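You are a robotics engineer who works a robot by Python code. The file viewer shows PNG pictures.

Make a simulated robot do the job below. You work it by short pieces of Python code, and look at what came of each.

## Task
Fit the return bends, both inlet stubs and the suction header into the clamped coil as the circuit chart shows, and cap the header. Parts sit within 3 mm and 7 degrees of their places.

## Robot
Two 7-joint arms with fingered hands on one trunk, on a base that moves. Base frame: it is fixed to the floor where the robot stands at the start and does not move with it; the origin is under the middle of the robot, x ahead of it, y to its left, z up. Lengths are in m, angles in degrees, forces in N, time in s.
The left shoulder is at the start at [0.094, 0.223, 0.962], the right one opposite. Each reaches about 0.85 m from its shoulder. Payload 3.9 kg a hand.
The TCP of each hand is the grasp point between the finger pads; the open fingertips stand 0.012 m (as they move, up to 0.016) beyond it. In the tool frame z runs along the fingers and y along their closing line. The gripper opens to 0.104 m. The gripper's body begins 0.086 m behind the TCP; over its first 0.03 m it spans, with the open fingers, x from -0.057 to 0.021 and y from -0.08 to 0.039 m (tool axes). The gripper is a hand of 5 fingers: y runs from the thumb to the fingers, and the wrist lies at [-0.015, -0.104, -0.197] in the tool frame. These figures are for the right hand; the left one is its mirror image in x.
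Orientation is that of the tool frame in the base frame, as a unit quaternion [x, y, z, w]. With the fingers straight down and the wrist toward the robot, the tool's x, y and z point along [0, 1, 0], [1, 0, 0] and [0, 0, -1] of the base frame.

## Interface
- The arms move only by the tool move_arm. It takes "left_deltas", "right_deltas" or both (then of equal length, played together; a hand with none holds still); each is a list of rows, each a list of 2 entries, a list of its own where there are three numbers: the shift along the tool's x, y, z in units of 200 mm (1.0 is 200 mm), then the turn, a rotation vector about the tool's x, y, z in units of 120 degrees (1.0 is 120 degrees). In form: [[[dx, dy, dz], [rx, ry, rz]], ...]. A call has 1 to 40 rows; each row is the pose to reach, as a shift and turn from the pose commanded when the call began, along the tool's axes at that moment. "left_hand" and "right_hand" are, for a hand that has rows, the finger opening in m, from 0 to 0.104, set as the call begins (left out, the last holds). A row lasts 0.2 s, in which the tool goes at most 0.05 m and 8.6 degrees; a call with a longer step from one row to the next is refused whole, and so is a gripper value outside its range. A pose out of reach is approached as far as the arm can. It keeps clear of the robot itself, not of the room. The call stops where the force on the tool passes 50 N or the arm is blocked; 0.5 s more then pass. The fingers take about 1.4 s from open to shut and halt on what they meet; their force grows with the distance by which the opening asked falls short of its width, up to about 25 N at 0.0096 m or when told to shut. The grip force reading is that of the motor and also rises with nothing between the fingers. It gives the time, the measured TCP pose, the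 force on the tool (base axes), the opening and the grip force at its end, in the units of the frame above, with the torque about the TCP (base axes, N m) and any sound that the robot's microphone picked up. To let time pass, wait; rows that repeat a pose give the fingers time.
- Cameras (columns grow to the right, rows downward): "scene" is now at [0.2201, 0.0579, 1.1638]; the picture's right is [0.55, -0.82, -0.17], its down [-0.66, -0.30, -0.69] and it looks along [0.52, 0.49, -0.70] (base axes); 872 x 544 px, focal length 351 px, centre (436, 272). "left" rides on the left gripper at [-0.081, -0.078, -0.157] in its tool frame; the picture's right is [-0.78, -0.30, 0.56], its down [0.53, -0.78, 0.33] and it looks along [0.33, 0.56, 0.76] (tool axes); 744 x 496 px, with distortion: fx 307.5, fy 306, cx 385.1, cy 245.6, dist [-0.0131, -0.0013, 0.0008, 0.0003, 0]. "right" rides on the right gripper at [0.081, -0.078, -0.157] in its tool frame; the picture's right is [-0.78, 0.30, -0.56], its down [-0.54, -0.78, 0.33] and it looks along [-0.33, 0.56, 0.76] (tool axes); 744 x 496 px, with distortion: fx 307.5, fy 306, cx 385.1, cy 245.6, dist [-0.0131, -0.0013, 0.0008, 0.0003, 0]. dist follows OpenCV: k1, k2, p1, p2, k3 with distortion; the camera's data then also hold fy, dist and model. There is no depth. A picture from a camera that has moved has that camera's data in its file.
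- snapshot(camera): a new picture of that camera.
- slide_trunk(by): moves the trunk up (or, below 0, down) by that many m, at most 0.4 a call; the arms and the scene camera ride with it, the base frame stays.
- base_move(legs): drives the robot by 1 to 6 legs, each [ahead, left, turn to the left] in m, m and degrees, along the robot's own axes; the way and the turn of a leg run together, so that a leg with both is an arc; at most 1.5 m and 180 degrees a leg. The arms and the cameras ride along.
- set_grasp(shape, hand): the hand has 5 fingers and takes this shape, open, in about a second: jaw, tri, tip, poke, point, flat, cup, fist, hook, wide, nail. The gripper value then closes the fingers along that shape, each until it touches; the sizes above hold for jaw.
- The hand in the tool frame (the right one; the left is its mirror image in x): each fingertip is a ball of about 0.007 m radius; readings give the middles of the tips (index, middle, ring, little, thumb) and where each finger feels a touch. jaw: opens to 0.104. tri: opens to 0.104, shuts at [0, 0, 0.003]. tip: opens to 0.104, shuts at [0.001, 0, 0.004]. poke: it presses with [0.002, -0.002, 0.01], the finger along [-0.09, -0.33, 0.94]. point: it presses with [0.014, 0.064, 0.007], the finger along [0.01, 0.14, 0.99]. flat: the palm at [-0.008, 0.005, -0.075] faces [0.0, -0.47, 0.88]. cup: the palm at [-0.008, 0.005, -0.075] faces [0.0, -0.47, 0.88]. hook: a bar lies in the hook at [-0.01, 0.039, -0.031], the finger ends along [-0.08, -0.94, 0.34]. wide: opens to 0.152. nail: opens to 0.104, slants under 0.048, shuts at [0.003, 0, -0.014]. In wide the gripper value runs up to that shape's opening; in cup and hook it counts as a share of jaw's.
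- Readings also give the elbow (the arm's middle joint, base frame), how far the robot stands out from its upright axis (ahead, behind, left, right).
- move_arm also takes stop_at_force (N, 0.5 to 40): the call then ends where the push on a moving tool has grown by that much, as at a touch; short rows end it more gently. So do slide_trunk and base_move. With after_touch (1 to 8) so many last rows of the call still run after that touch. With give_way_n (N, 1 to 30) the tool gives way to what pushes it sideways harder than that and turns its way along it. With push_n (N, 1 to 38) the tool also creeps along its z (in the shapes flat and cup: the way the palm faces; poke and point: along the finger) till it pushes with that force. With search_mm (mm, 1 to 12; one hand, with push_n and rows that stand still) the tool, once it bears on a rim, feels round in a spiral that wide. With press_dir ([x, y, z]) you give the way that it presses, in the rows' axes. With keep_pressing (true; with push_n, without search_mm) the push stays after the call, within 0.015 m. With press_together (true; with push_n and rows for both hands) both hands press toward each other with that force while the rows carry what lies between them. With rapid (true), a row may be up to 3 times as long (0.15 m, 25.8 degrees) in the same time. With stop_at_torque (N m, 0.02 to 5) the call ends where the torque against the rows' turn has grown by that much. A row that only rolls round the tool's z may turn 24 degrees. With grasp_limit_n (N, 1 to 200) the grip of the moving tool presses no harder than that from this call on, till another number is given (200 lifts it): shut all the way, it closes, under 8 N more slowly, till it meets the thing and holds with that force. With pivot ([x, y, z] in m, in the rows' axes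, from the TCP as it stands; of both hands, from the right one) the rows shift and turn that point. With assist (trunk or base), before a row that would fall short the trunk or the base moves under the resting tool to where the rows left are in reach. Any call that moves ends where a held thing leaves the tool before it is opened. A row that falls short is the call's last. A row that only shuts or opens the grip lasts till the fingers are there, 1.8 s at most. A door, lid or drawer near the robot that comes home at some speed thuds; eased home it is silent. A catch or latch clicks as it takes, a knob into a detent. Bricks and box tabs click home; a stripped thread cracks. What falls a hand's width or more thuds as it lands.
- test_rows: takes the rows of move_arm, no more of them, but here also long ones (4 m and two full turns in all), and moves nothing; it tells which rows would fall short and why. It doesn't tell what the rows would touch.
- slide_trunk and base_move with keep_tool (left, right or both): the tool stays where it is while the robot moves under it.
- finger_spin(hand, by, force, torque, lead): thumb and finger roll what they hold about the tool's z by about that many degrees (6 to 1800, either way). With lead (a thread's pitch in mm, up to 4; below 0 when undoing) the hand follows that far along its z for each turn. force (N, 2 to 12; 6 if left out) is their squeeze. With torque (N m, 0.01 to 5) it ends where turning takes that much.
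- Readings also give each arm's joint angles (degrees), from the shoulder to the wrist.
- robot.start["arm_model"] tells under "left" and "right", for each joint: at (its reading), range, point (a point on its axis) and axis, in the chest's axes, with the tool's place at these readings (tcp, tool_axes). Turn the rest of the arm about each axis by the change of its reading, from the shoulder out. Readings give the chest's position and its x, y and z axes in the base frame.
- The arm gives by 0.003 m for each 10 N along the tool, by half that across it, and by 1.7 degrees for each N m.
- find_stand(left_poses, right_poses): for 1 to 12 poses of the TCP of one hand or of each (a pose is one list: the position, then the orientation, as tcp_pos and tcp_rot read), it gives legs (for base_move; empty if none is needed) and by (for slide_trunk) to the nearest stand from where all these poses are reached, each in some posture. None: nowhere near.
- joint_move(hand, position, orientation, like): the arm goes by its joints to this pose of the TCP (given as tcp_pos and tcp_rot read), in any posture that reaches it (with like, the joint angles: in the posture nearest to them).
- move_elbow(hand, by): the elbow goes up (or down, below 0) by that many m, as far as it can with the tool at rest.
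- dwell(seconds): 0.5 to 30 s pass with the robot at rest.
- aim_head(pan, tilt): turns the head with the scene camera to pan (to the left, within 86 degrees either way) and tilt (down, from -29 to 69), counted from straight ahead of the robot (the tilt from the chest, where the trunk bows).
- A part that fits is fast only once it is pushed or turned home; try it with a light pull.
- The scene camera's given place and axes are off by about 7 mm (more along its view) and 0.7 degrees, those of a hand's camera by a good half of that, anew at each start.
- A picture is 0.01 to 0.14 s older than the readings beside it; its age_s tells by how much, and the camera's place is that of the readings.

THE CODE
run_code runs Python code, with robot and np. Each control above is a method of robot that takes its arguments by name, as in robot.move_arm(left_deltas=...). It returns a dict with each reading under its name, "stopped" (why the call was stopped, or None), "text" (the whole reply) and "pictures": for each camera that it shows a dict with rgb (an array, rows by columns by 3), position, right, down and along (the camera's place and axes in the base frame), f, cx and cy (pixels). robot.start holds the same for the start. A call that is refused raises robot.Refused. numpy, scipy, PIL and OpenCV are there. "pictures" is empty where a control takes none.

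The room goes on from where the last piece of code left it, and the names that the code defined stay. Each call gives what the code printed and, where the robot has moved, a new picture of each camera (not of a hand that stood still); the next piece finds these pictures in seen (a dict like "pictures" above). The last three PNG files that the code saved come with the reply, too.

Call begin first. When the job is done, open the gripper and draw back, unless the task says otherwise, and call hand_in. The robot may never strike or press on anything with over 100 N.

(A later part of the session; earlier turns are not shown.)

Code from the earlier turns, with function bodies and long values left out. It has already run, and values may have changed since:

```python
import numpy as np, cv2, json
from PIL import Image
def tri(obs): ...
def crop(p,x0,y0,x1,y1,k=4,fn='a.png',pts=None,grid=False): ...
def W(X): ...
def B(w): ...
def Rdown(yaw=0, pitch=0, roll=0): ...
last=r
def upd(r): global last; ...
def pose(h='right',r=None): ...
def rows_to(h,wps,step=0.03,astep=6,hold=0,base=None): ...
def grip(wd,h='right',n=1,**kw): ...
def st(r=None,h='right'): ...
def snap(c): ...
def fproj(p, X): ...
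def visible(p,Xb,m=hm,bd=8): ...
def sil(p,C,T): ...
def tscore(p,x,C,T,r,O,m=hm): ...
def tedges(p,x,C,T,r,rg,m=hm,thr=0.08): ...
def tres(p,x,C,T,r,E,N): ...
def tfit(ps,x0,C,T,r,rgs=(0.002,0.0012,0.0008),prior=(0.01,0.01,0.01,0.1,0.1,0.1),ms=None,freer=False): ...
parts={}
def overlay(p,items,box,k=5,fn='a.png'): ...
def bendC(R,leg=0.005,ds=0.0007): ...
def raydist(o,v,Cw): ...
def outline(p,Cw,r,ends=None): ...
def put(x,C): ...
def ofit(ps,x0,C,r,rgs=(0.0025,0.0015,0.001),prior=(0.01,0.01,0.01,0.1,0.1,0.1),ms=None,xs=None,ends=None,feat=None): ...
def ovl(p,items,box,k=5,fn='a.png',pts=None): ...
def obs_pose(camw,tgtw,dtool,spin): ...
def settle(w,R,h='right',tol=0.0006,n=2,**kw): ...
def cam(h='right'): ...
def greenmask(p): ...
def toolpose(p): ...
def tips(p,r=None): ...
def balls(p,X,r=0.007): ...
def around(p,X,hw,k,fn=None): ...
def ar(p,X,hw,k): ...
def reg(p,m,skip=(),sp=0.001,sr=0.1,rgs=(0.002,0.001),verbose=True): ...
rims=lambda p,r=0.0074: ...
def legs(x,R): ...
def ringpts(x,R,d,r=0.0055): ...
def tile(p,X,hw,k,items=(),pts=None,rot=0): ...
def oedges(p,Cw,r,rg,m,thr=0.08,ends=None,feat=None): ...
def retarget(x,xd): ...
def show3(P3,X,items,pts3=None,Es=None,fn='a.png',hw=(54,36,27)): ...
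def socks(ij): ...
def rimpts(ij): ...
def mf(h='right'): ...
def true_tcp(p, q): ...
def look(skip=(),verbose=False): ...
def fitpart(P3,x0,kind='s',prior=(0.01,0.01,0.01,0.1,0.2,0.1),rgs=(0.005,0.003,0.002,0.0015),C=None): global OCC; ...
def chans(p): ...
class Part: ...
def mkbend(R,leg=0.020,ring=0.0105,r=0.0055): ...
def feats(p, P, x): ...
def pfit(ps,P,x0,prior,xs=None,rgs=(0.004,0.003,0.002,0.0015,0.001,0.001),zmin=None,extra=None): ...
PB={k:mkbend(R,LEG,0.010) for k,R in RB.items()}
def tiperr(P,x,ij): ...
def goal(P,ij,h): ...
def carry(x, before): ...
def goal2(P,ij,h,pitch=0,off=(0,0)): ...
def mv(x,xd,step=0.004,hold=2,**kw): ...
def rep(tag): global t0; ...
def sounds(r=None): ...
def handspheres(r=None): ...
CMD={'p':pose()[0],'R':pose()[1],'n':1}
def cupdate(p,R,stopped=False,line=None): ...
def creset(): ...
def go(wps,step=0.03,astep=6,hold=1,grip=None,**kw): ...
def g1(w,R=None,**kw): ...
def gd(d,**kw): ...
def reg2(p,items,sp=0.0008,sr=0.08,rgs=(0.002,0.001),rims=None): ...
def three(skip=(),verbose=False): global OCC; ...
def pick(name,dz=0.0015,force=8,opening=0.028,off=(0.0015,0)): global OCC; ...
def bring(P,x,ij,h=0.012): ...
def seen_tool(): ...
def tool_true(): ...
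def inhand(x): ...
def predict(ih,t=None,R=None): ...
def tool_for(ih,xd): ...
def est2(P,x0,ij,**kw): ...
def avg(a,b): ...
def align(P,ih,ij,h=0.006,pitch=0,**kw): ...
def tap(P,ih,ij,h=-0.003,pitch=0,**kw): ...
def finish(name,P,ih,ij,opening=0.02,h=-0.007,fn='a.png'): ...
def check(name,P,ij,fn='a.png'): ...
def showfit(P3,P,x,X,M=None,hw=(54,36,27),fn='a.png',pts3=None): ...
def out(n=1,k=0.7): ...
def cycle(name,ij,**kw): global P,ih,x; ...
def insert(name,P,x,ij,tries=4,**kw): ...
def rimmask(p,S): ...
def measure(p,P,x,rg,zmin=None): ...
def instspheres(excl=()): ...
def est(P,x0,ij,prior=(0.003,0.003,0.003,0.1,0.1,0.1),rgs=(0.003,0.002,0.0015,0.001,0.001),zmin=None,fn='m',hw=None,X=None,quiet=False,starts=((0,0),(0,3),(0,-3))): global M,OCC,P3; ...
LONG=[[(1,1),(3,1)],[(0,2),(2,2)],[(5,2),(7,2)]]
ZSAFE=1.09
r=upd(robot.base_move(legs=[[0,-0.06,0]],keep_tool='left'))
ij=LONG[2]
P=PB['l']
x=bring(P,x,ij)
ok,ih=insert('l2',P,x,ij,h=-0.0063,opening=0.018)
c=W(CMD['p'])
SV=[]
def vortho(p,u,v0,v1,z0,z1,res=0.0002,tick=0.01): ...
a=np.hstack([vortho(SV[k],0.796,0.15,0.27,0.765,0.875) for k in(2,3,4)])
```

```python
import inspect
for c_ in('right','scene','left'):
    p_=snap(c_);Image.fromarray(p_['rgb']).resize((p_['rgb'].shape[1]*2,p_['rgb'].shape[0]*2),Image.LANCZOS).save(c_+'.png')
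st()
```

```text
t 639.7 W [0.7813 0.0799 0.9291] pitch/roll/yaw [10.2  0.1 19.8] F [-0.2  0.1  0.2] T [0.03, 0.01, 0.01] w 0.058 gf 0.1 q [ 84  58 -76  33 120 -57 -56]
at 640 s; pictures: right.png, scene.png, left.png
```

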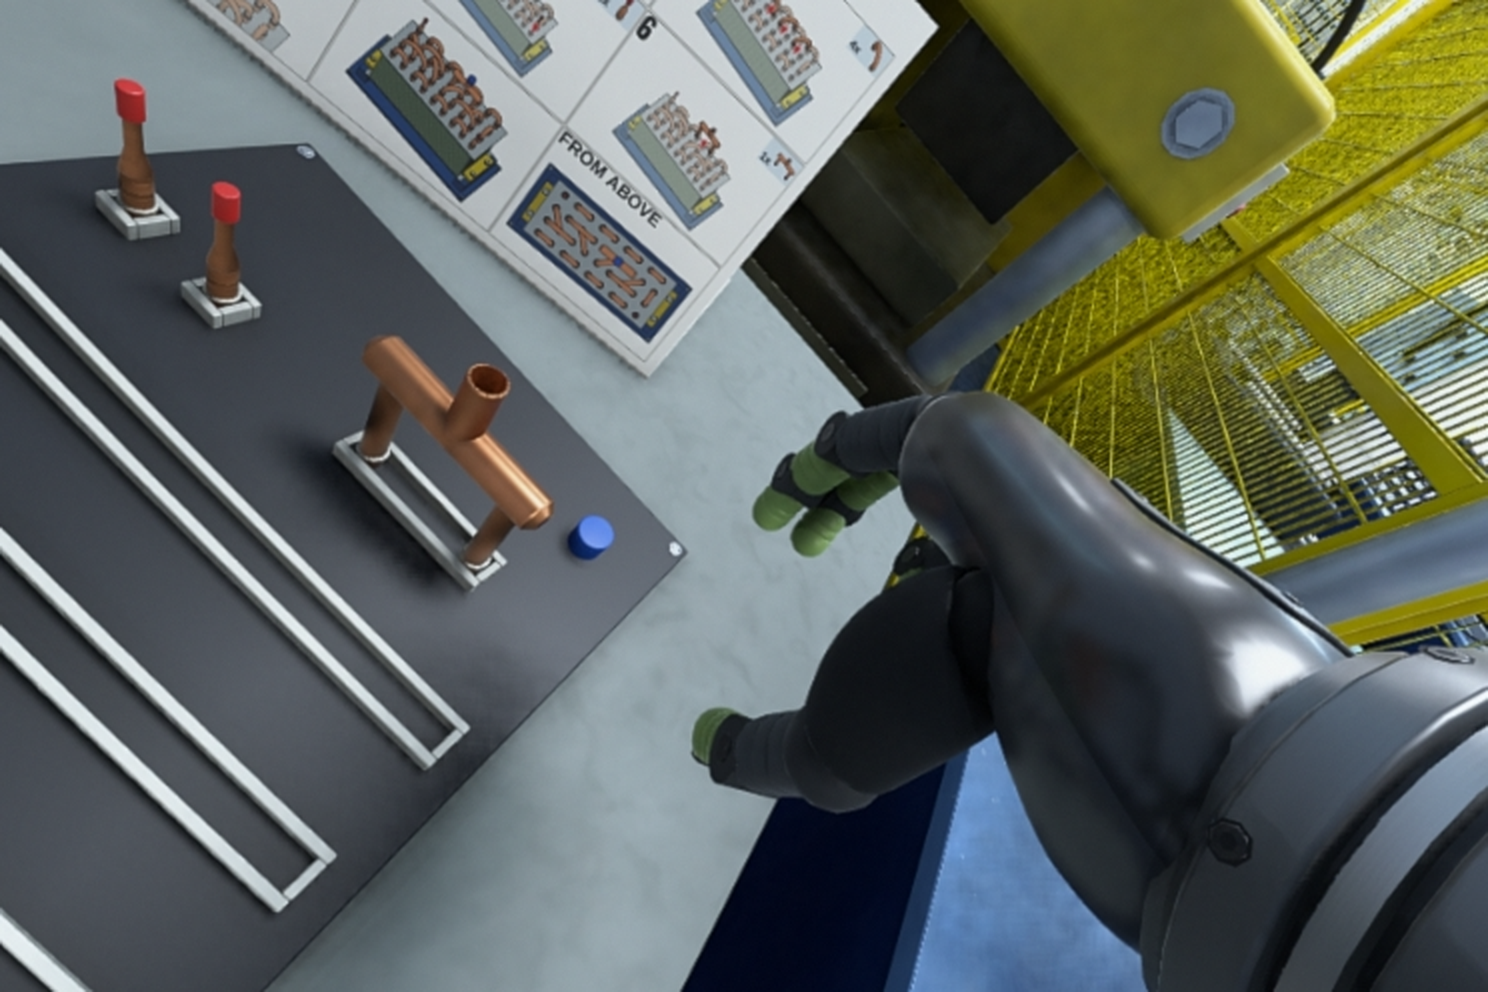

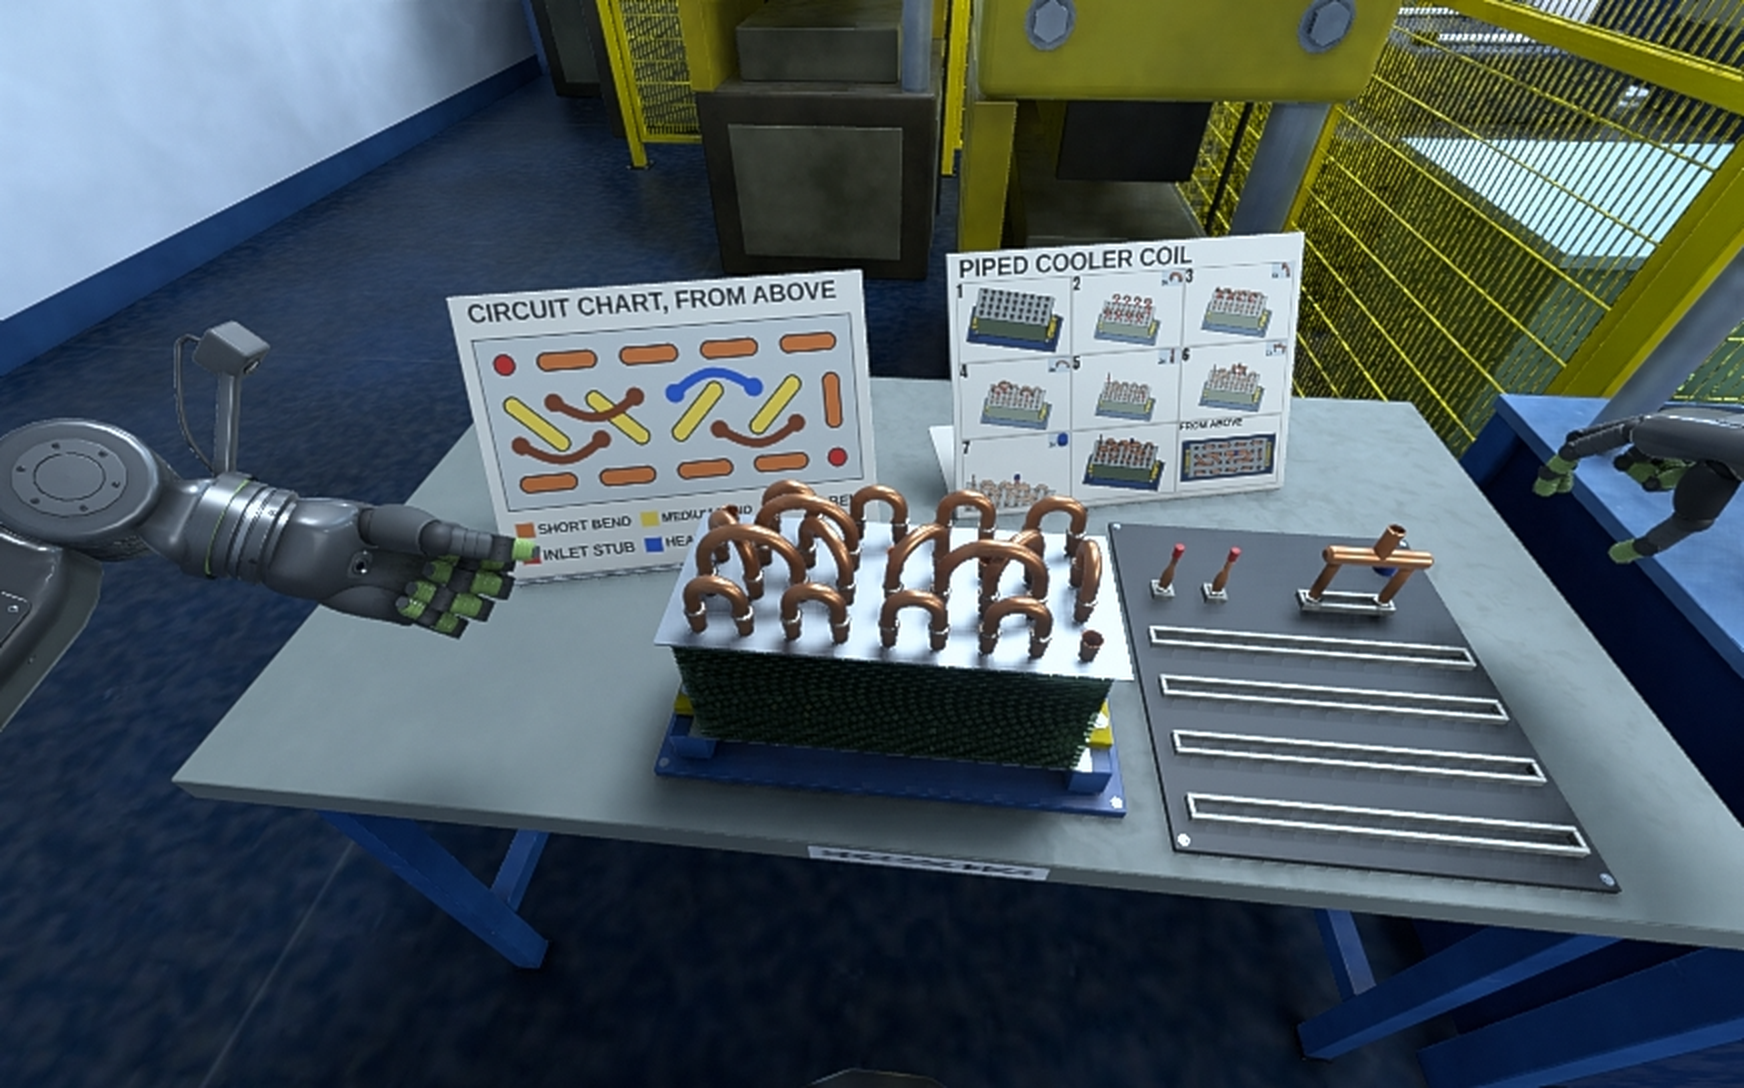

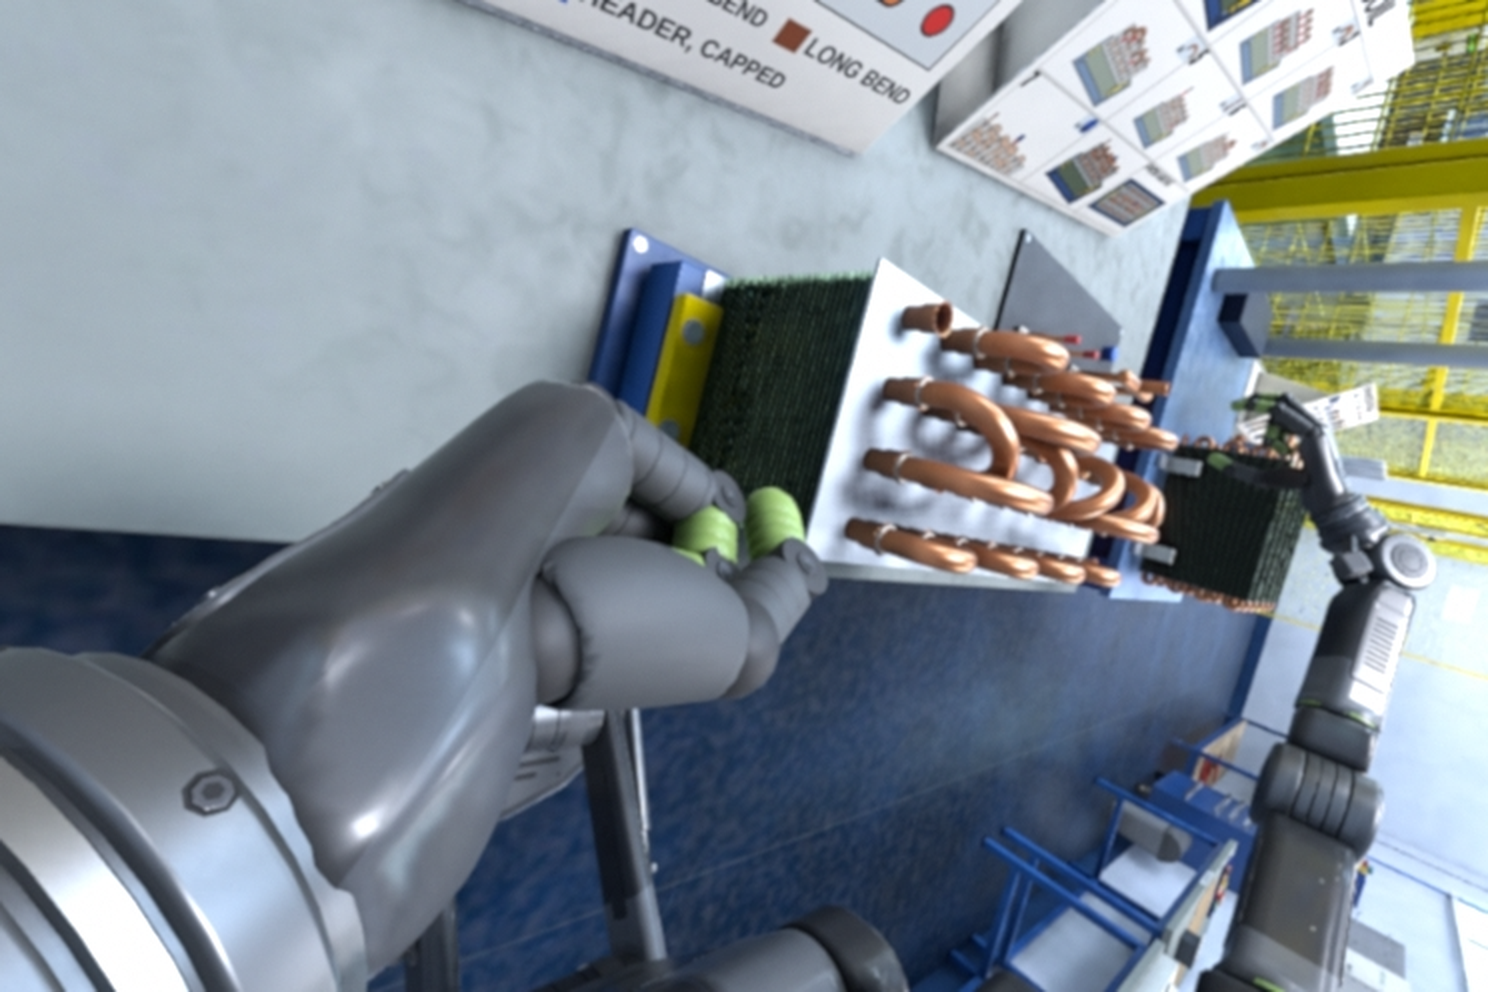

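```python
print(np.array(last['right_fingertips']).round(4))
for s in SV: print(W(s['position']).round(3))
```

```text
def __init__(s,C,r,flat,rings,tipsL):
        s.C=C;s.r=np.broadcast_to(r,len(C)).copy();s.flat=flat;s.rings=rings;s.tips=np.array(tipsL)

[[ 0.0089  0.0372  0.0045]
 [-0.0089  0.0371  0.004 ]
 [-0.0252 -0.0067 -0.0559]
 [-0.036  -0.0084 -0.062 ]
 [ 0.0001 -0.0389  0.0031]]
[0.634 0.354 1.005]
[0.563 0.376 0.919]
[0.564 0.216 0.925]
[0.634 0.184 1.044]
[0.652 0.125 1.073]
at 640 s; pictures: none, as the robot has not moved
```

```python
def mkstub(L=0.063,top=0.0058):
    z=np.arange(-L+0.0007,top,0.0007);h=z+L
    r=np.interp(h,[0,0.0295,0.0415,0.0560,0.0565,0.07],[0.0055,0.0055,0.0031,0.0031,0.0042,0.0042])
    C=np.c_[0*z,0*z,z];P=Part(C,r,[((0,0,-L),0.0055,-1),((0,0,top),0.0042,1)],[((0,0,-L+0.010),0.0061)],[(0,0,-L)])
    P.T=np.tile([0,0,1.],(len(z),1));P.bad=(abs(h-0.010)<0.0022)|(abs(h-0.0563)<0.0015)|((h>0.028)&(h<0.043));P.core=(h>0.0055)&(z<top-0.0042)
    return P
PB['t']=mkstub()
parts['t0']=np.array([0.798,0.3968,0.8335,0,0,0]);parts['t1']=np.array([0.799,0.3423,0.8335,0,0,0])
creset()
go([(np.array([0.78,0.10,0.96]),Rdown(10,5)),(np.array([0.79,0.30,0.94]),Rdown(0)),(np.array([0.798,0.3968,0.885]),Rdown(0))],step=0.03,hold=2,grip=0.03);st()
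pa=cam();OCC=None
ims=[]
for nm in('t0','t1'):
    ps=[pa]+[s for s in SV if visible(s,B(parts[nm][:3]),None,20)]
    for s in ps: s.setdefault('cam','right')
    x,info,M=pfit(ps,PB['t'],parts[nm],(0.003,0.003,0.001,0.05,0.05,0.001),zmin=0.7795,rgs=(0.003,0.002,0.001,0.001))
    print(nm,x[:3].round(4),np.degrees(x[3:]).round(1),W(put(x,PB['t'].tips)).round(4),info)
    row=[]
    for s in ps:
        c=fproj(s,B(x[:3]+(0,0,-0.028))[None])[0];Q,_,_=feats(s,PB['t'],x)
        row.append(crop(s,c[0]-45,c[1]-45,c[0]+45,c[1]+45,k=5,fn=None))
    ims.append(np.hstack(row[:4]))
wd=min(i.shape[1] for i in ims);Image.fromarray(np.vstack([i[:,:wd] for i in ims])).save('a.png')
```

```text
t 643.7 W [0.7946 0.3975 0.8866] pitch/roll/yaw [-0.2 -0.3  0.6] F [ 0.4 -0.4 -0.2] T [0.01, 0.0, 0.01] w 0.0316 gf 0.1 q [  93   45 -100   83   63  -53   50]
t0 [0.7991 0.3969 0.8335] [-0.2  0.2  0. ] [[0.7989 0.3967 0.7705]] {'n': [118, 141, 138, 141], 'med': [0.22, 0.24, 0.27, 0.23], 'sh': array([-0. , -0.1, -0.2,  0.4,  0. , -0. , -0.2, -0.1, -0.1, -0.2,  0.1, -0. ]), 'good': np.float64(269.1), 'sd': array([0.1, 0.1, 0.2, 0.1, 0.2, 0.1])}
t1 [0.7998 0.3421 0.8334] [-0.5  0.9  0. ] [[0.7988 0.3415 0.7704]] {'n': [29, 140, 142, 137, 141, 139], 'med': [0.37, 0.2, 0.21, 0.21, 0.2, 0.24], 'sh': array([ 0. , -0. ,  0.2,  0.2,  0. , -0.1, -0.2, -0.1, -0.2, -0.2, -0.1, -0.1,  0.3,  0.1,  0. , -0.2,  0. ,  0.1]), 'good': np.float64(401.6), 'sd': array([0.1, 0.1, 0.1, 0.1, 0.2, 0.1])}
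at 644 s; pictures: scene, right, a.png
```

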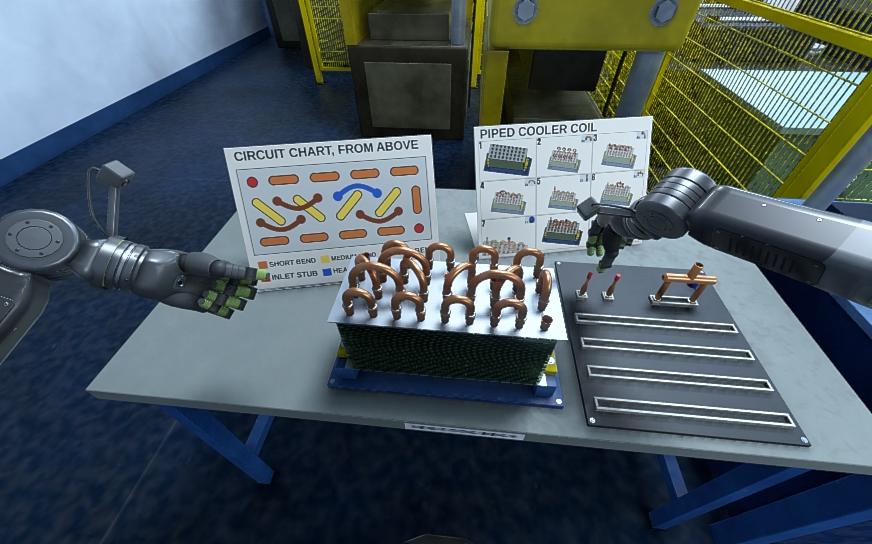

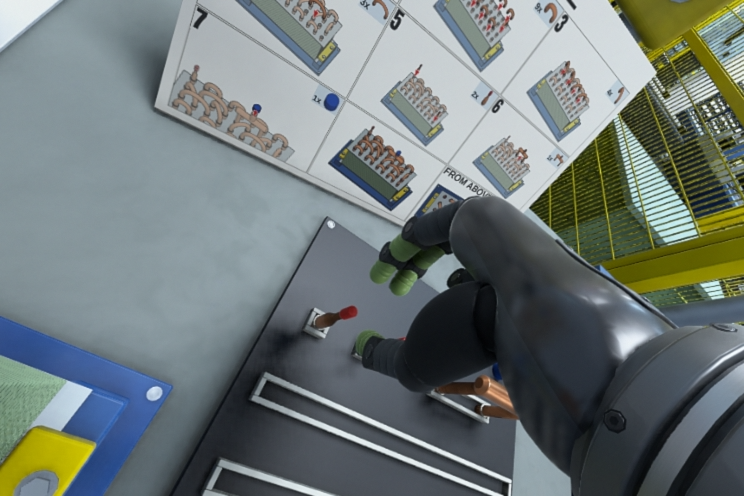

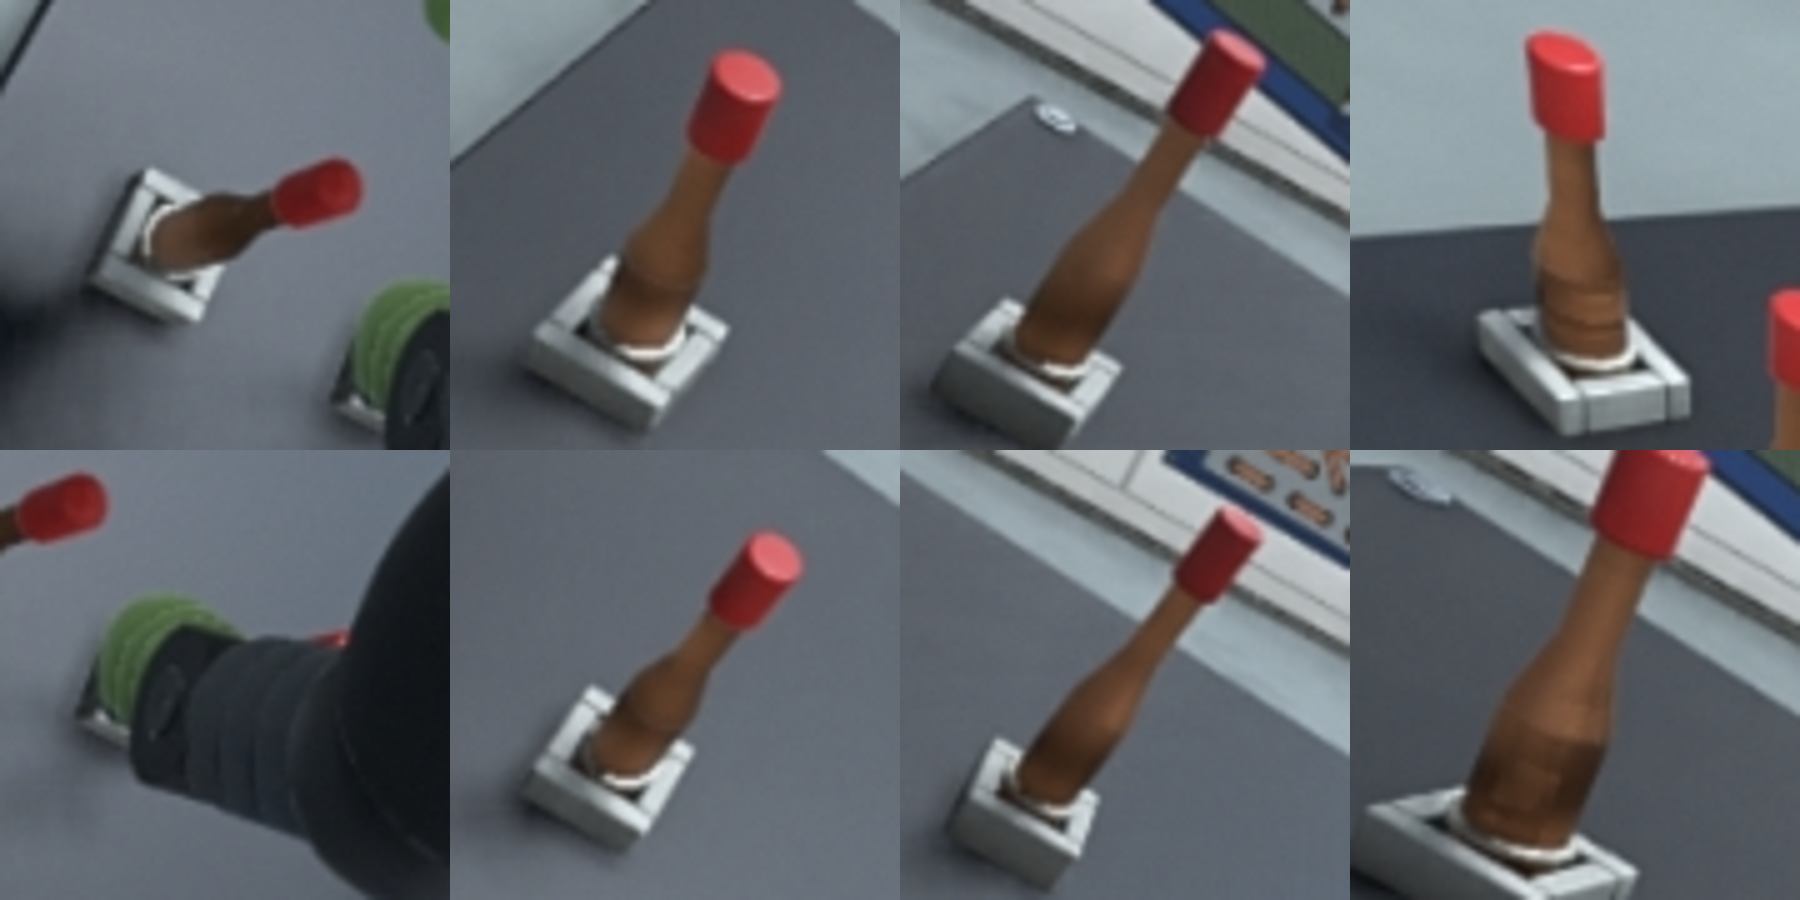

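```python
parts['t0']=np.array([0.7990,0.3968,0.8335,0,0,0]);parts['t1']=np.array([0.7992,0.3419,0.8335,0,0,0])
creset();w=parts['t0'][:3]+(0,0,0.003)
g1(w+(0,0,0.02),Rdown(0),step=0.015,hold=1,grip=0.022)
g1(w,Rdown(0),step=0.006,hold=1,stop_at_force=3)
for k in range(5):
    e=W(pose()[0])-w;print((e*1000).round(1))
    if abs(e[2])<0.001 and abs(e[0])<0.0012 and abs(e[1])<0.001: break
    gd((0,0,0.002),hold=0);g1(w,Rdown(0),hold=1)
print(np.array(last['right_fingertips']).round(4));st()
p0=cam();c=fproj(p0,B(w+(0,0,-0.02))[None])[0];a0=crop(p0,c[0]-70,c[1]-70,c[0]+70,c[1]+70,k=6,fn='a.png')
```

```text
[ 1.1 -0.3  0.2]
[[ 0.0098  0.0179  0.0038]
 [-0.0093  0.0182  0.0039]
 [-0.0248 -0.0075 -0.0547]
 [-0.0367 -0.0077 -0.0608]
 [-0.0008 -0.0191  0.0029]]
t 646.2 W [0.8001 0.3965 0.8367] pitch/roll/yaw [ 0.   0.2 -0.4] F [0.5 0.1 0.5] T [0.01, 0.0, 0.01] w 0.0222 gf 0.1 q [  88   43 -100   79   59  -48   52]
at 646 s; pictures: scene, right, a.png
```

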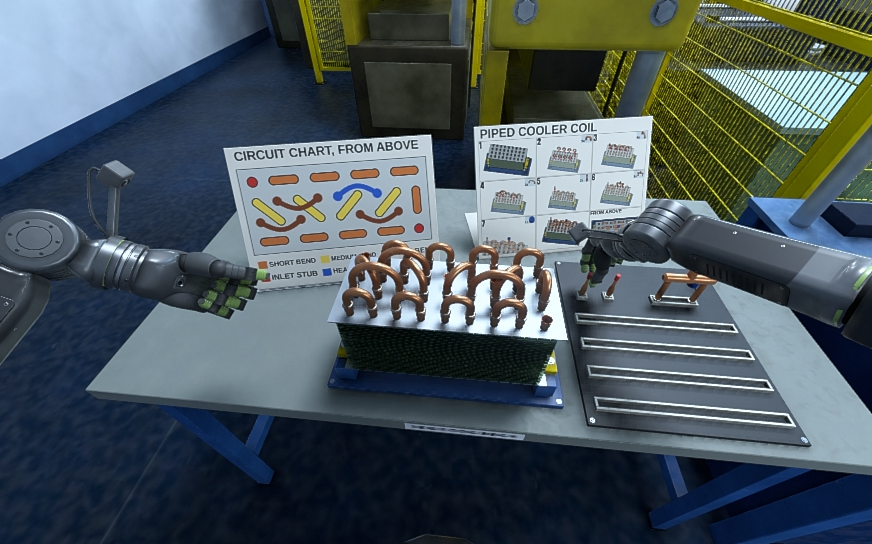

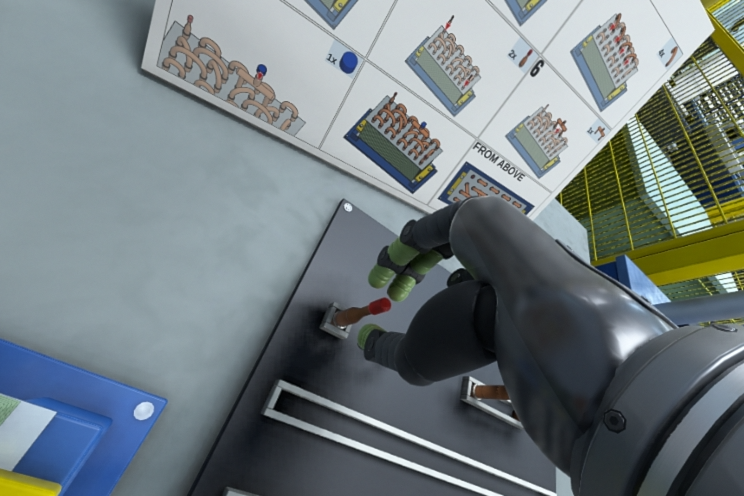

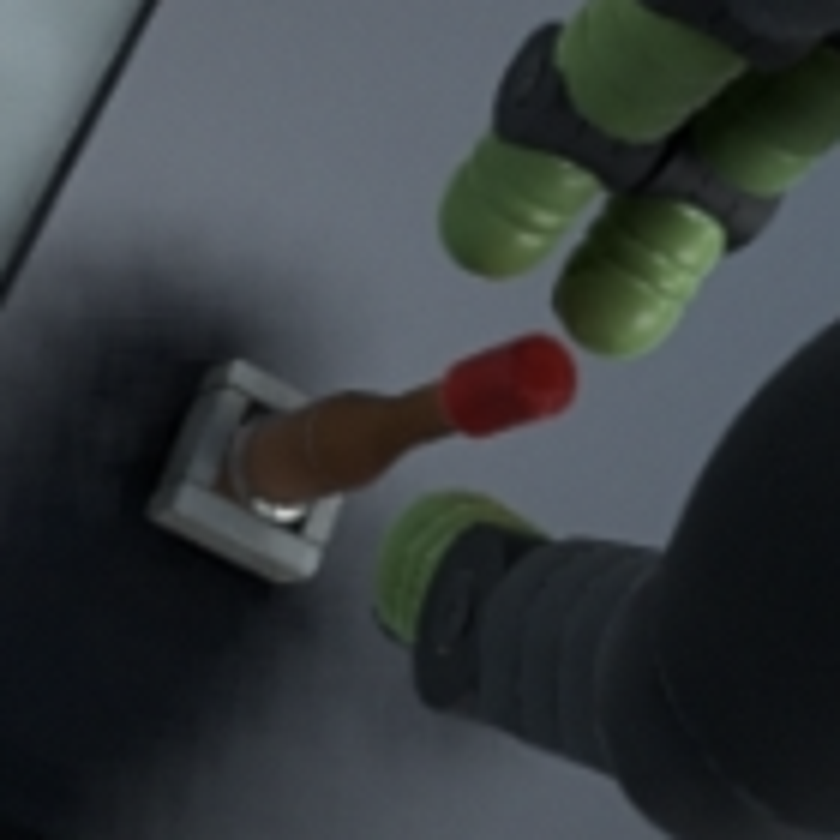

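```python
b0=pose();r=grip(0.0,grasp_limit_n=7,n=2);print(r.get('right_touch'));print(np.array(last['right_fingertips']).round(4));st()
def look1(P,x0,zmin=None,prior=(0.002,0.002,0.001,0.08,0.08,0.001),hw=70):
    global OCC
    p=cam();OCC=handspheres();x,info,M=pfit([p],P,x0,prior,zmin=zmin,rgs=(0.003,0.002,0.001))
    print(x[:3].round(4),np.degrees(x[3:]).round(1),info['n'],info['med'],info['sd'])
    c=fproj(p,put(x,P.C).mean(0)[None])[0]
    return x,crop(p,c[0]-hw,c[1]-hw,c[0]+hw,c[1]+hw,k=6,fn=None)
x,a1=look1(PB['t'],parts['t0'],0.7795);Image.fromarray(a1).save('a.png')
```

```text
[[0.0053, 0.0067, 0.0033], [-0.0028, 0.0043, 0.0007], None, None, [0.0007, 0.0002, 0.0019]]
[[ 0.0091  0.0094  0.0038]
 [-0.0087  0.0016  0.0013]
 [-0.0257 -0.0072 -0.0591]
 [-0.0361 -0.008  -0.0642]
 [ 0.     -0.0057  0.0016]]
t 647.8 W [0.8001 0.397  0.8367] pitch/roll/yaw [ 0.   0.2 -0.4] F [-0.1  0.4  0.2] T [-0.02, 0.0, -0.02] w 0.001 gf 5.2 q [  88   43 -100   79   59  -48   52]
[0.8009 0.3992 0.8334] [-2.8  0.4 -0. ] [84] [0.15] [0.7 0.6 0.9 0.5 0.7 0.1]
at 648 s; pictures: scene, right, a.png
```

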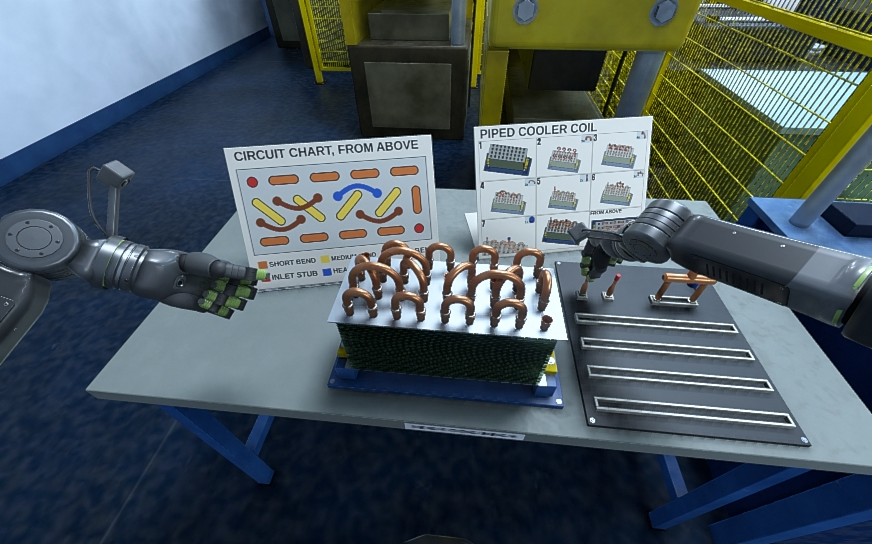

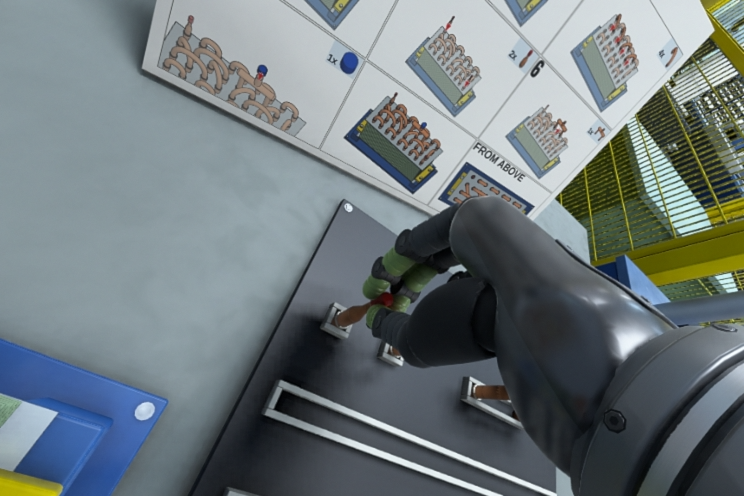

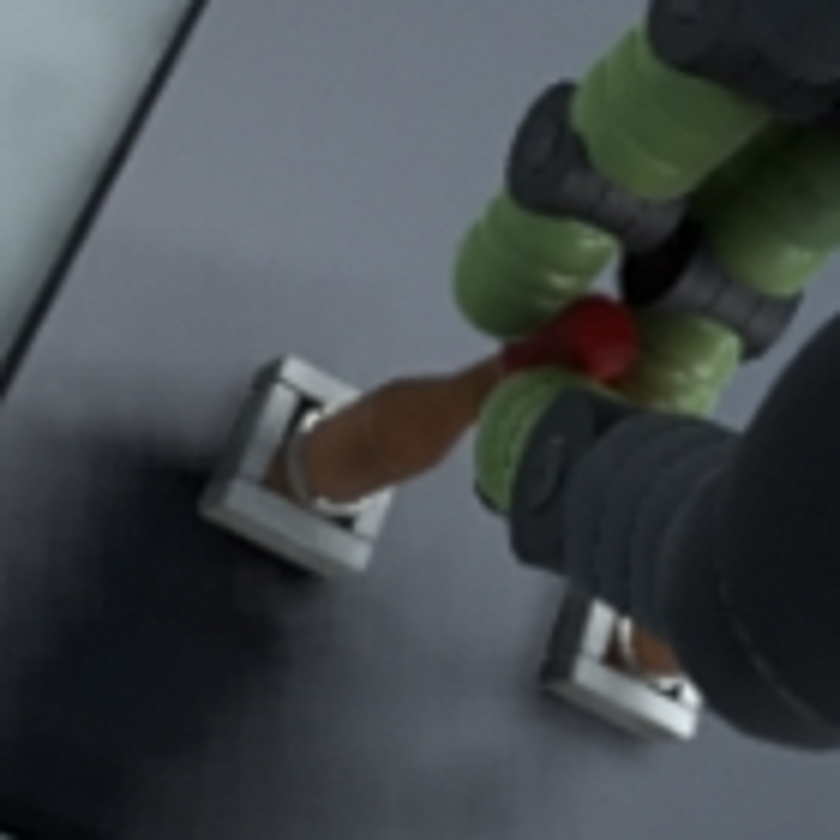

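```python
xs0=x.copy();b=pose()
gd((0,0,0.004),step=0.002,hold=2);print(last.get('right_touch'));print(np.array(last['right_fingertips']).round(4)[[0,1,4]]);st()
x,a1=look1(PB['t'],carry(xs0,b),0.7795)
upd(robot.dwell(seconds=3));print(last.get('right_touch'));print(np.array(last['right_fingertips']).round(4)[[0,1,4]]);st()
x,a2=look1(PB['t'],carry(xs0,b),0.7795)
Image.fromarray(np.hstack([a1,a2])).save('a.png')
```

```text
[[0.0048, 0.0065, 0.004], [-0.0029, 0.0049, 0.0008], None, None, [0.0, -0.0002, 0.0037]]
[[ 0.0113  0.0094  0.0046]
 [-0.0087  0.0016  0.0013]
 [-0.0005 -0.0063  0.0017]]
t 648.9 W [0.7996 0.3969 0.8395] pitch/roll/yaw [ 0.   0.2 -0.4] F [-0.4 -0.5 -0.2] T [0.0, -0.02, -0.02] w 0.0004 gf 4.8 q [  88   44 -100   79   59  -48   52]
[0.8003 0.3997 0.836 ] [-3.2  0.4 -0. ] [107] [0.21] [0.6 0.5 0.9 0.4 0.5 0.1]
[[0.005, 0.0068, 0.0044], [-0.0032, 0.0047, 0.0015], None, None, [0.0003, -0.0006, 0.0025]]
[[ 0.0113  0.0094  0.0046]
 [-0.0087  0.0016  0.0013]
 [-0.0005 -0.0063  0.0017]]
t 651.9 W [0.7995 0.3973 0.8394] pitch/roll/yaw [ 0.   0.2 -0.4] F [ 0.1  0.2 -1.1] T [0.01, 0.02, 0.01] w 0.0004 gf 4.7 q [  88   44 -100   80   59  -48   52]
[0.8006 0.3997 0.836 ] [-3.3  0.7 -0. ] [106] [0.18] [0.6 0.6 0.9 0.4 0.5 0.1]
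at 652 s; pictures: scene, right, a.png
```

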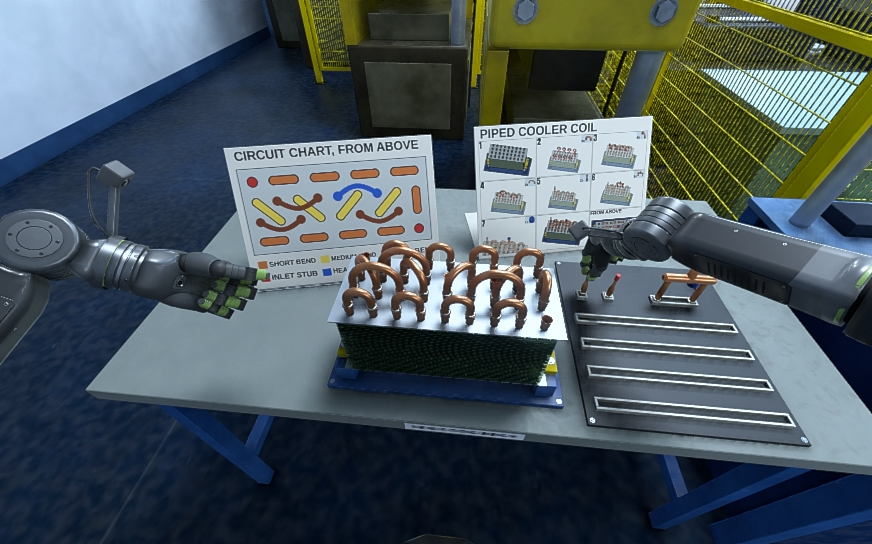

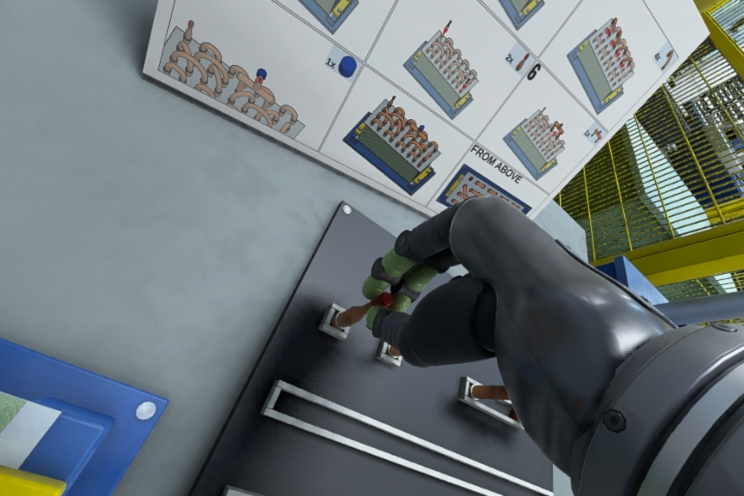

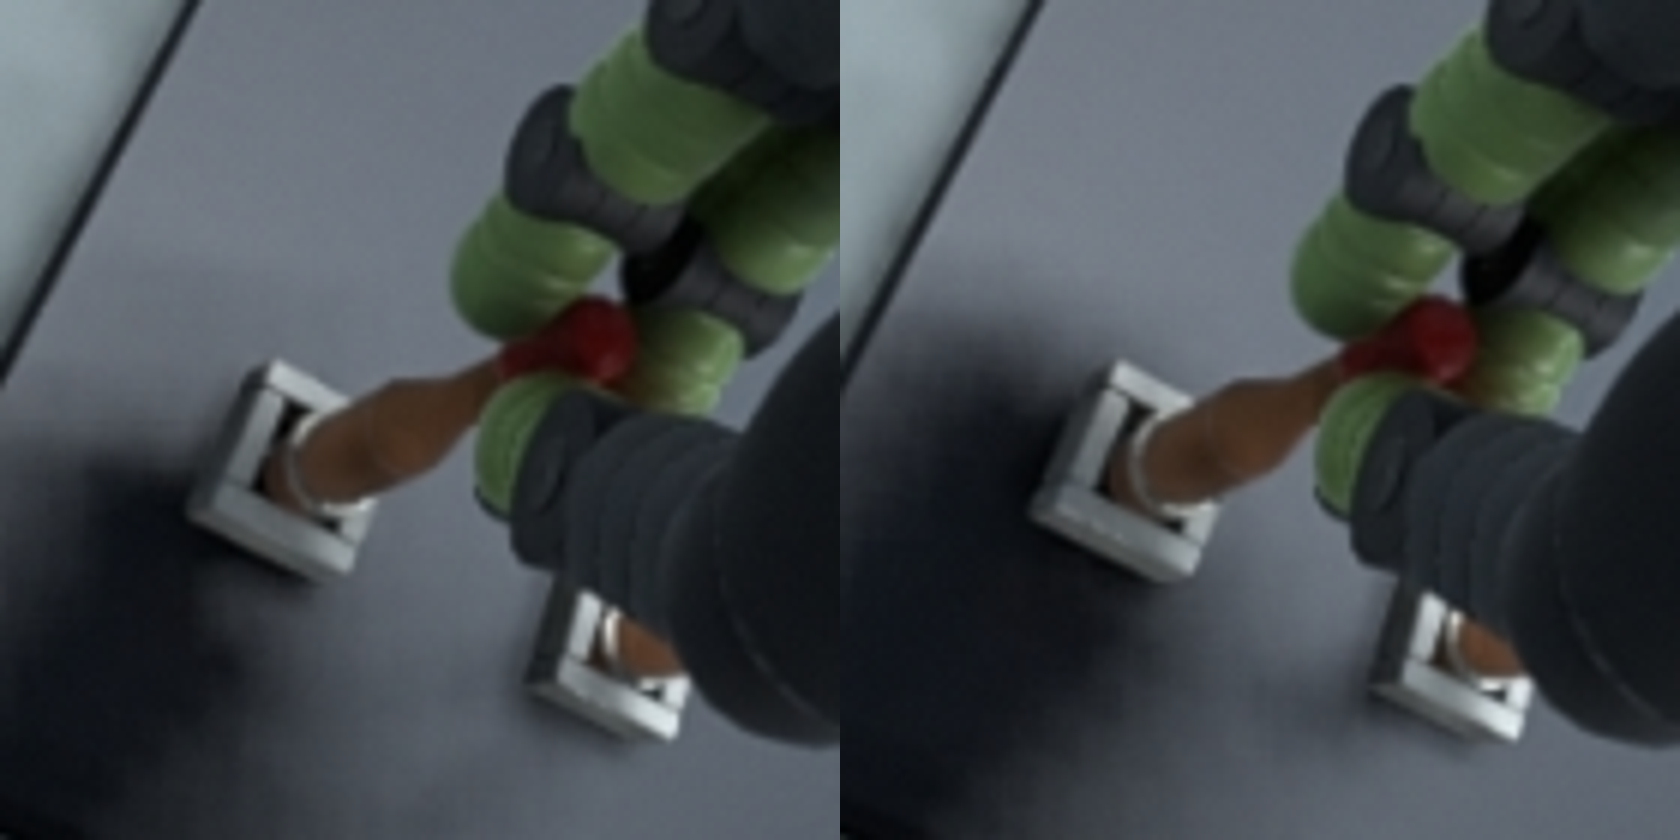

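```python
gd((0,0,0.004),step=0.002,hold=2);print(last.get('right_touch'));st()
x,a1=look1(PB['t'],carry(xs0,b),0.7795)
if last.get('right_touch') and all(last['right_touch'][i] for i in(0,1,4)):
    gd((0,0,0.008),step=0.002,hold=2);print(last.get('right_touch'));print(np.array(last['right_fingertips']).round(4)[[0,1,4]]);st()
x,a2=look1(PB['t'],carry(xs0,b),0.7795)
Image.fromarray(np.hstack([a1,a2])).save('a.png')
```

```text
[[0.0048, 0.0075, 0.0035], [-0.0028, 0.0056, 0.0014], None, None, [0.0001, -0.0003, 0.0023]]
t 652.8 W [0.7994 0.395  0.8424] pitch/roll/yaw [ 0.   0.2 -0.4] F [ 0.5  0.4 -0.3] T [0.02, -0.01, 0.03] w 0.0004 gf 4.7 q [  88   44 -100   80   59  -49   52]
[0.803  0.3989 0.8392] [-2.7  1.9 -0. ] [108] [0.17] [0.6 0.6 0.9 0.5 0.5 0.1]
[[0.0056, 0.0067, 0.0036], [-0.0033, 0.0055, 0.0003], None, None, [0.001, 0.0007, 0.0029]]
[[ 0.0113  0.0094  0.0046]
 [-0.0087  0.0016  0.0013]
 [-0.0005 -0.0063  0.0017]]
t 654.3 W [0.7995 0.3949 0.8523] pitch/roll/yaw [ 0.2 -0.  -0. ] F [-0.6  0.1 -0.5] T [-0.02, -0.01, 0.01] w 0.0004 gf 5.1 q [  90   44 -102   80   61  -49   51]
[0.8033 0.3971 0.8494] [-4.5  3.9  0.4] [134] [0.14] [0.5 0.5 0.9 0.3 0.4 0.1]
at 654 s; pictures: scene, right, a.png
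```

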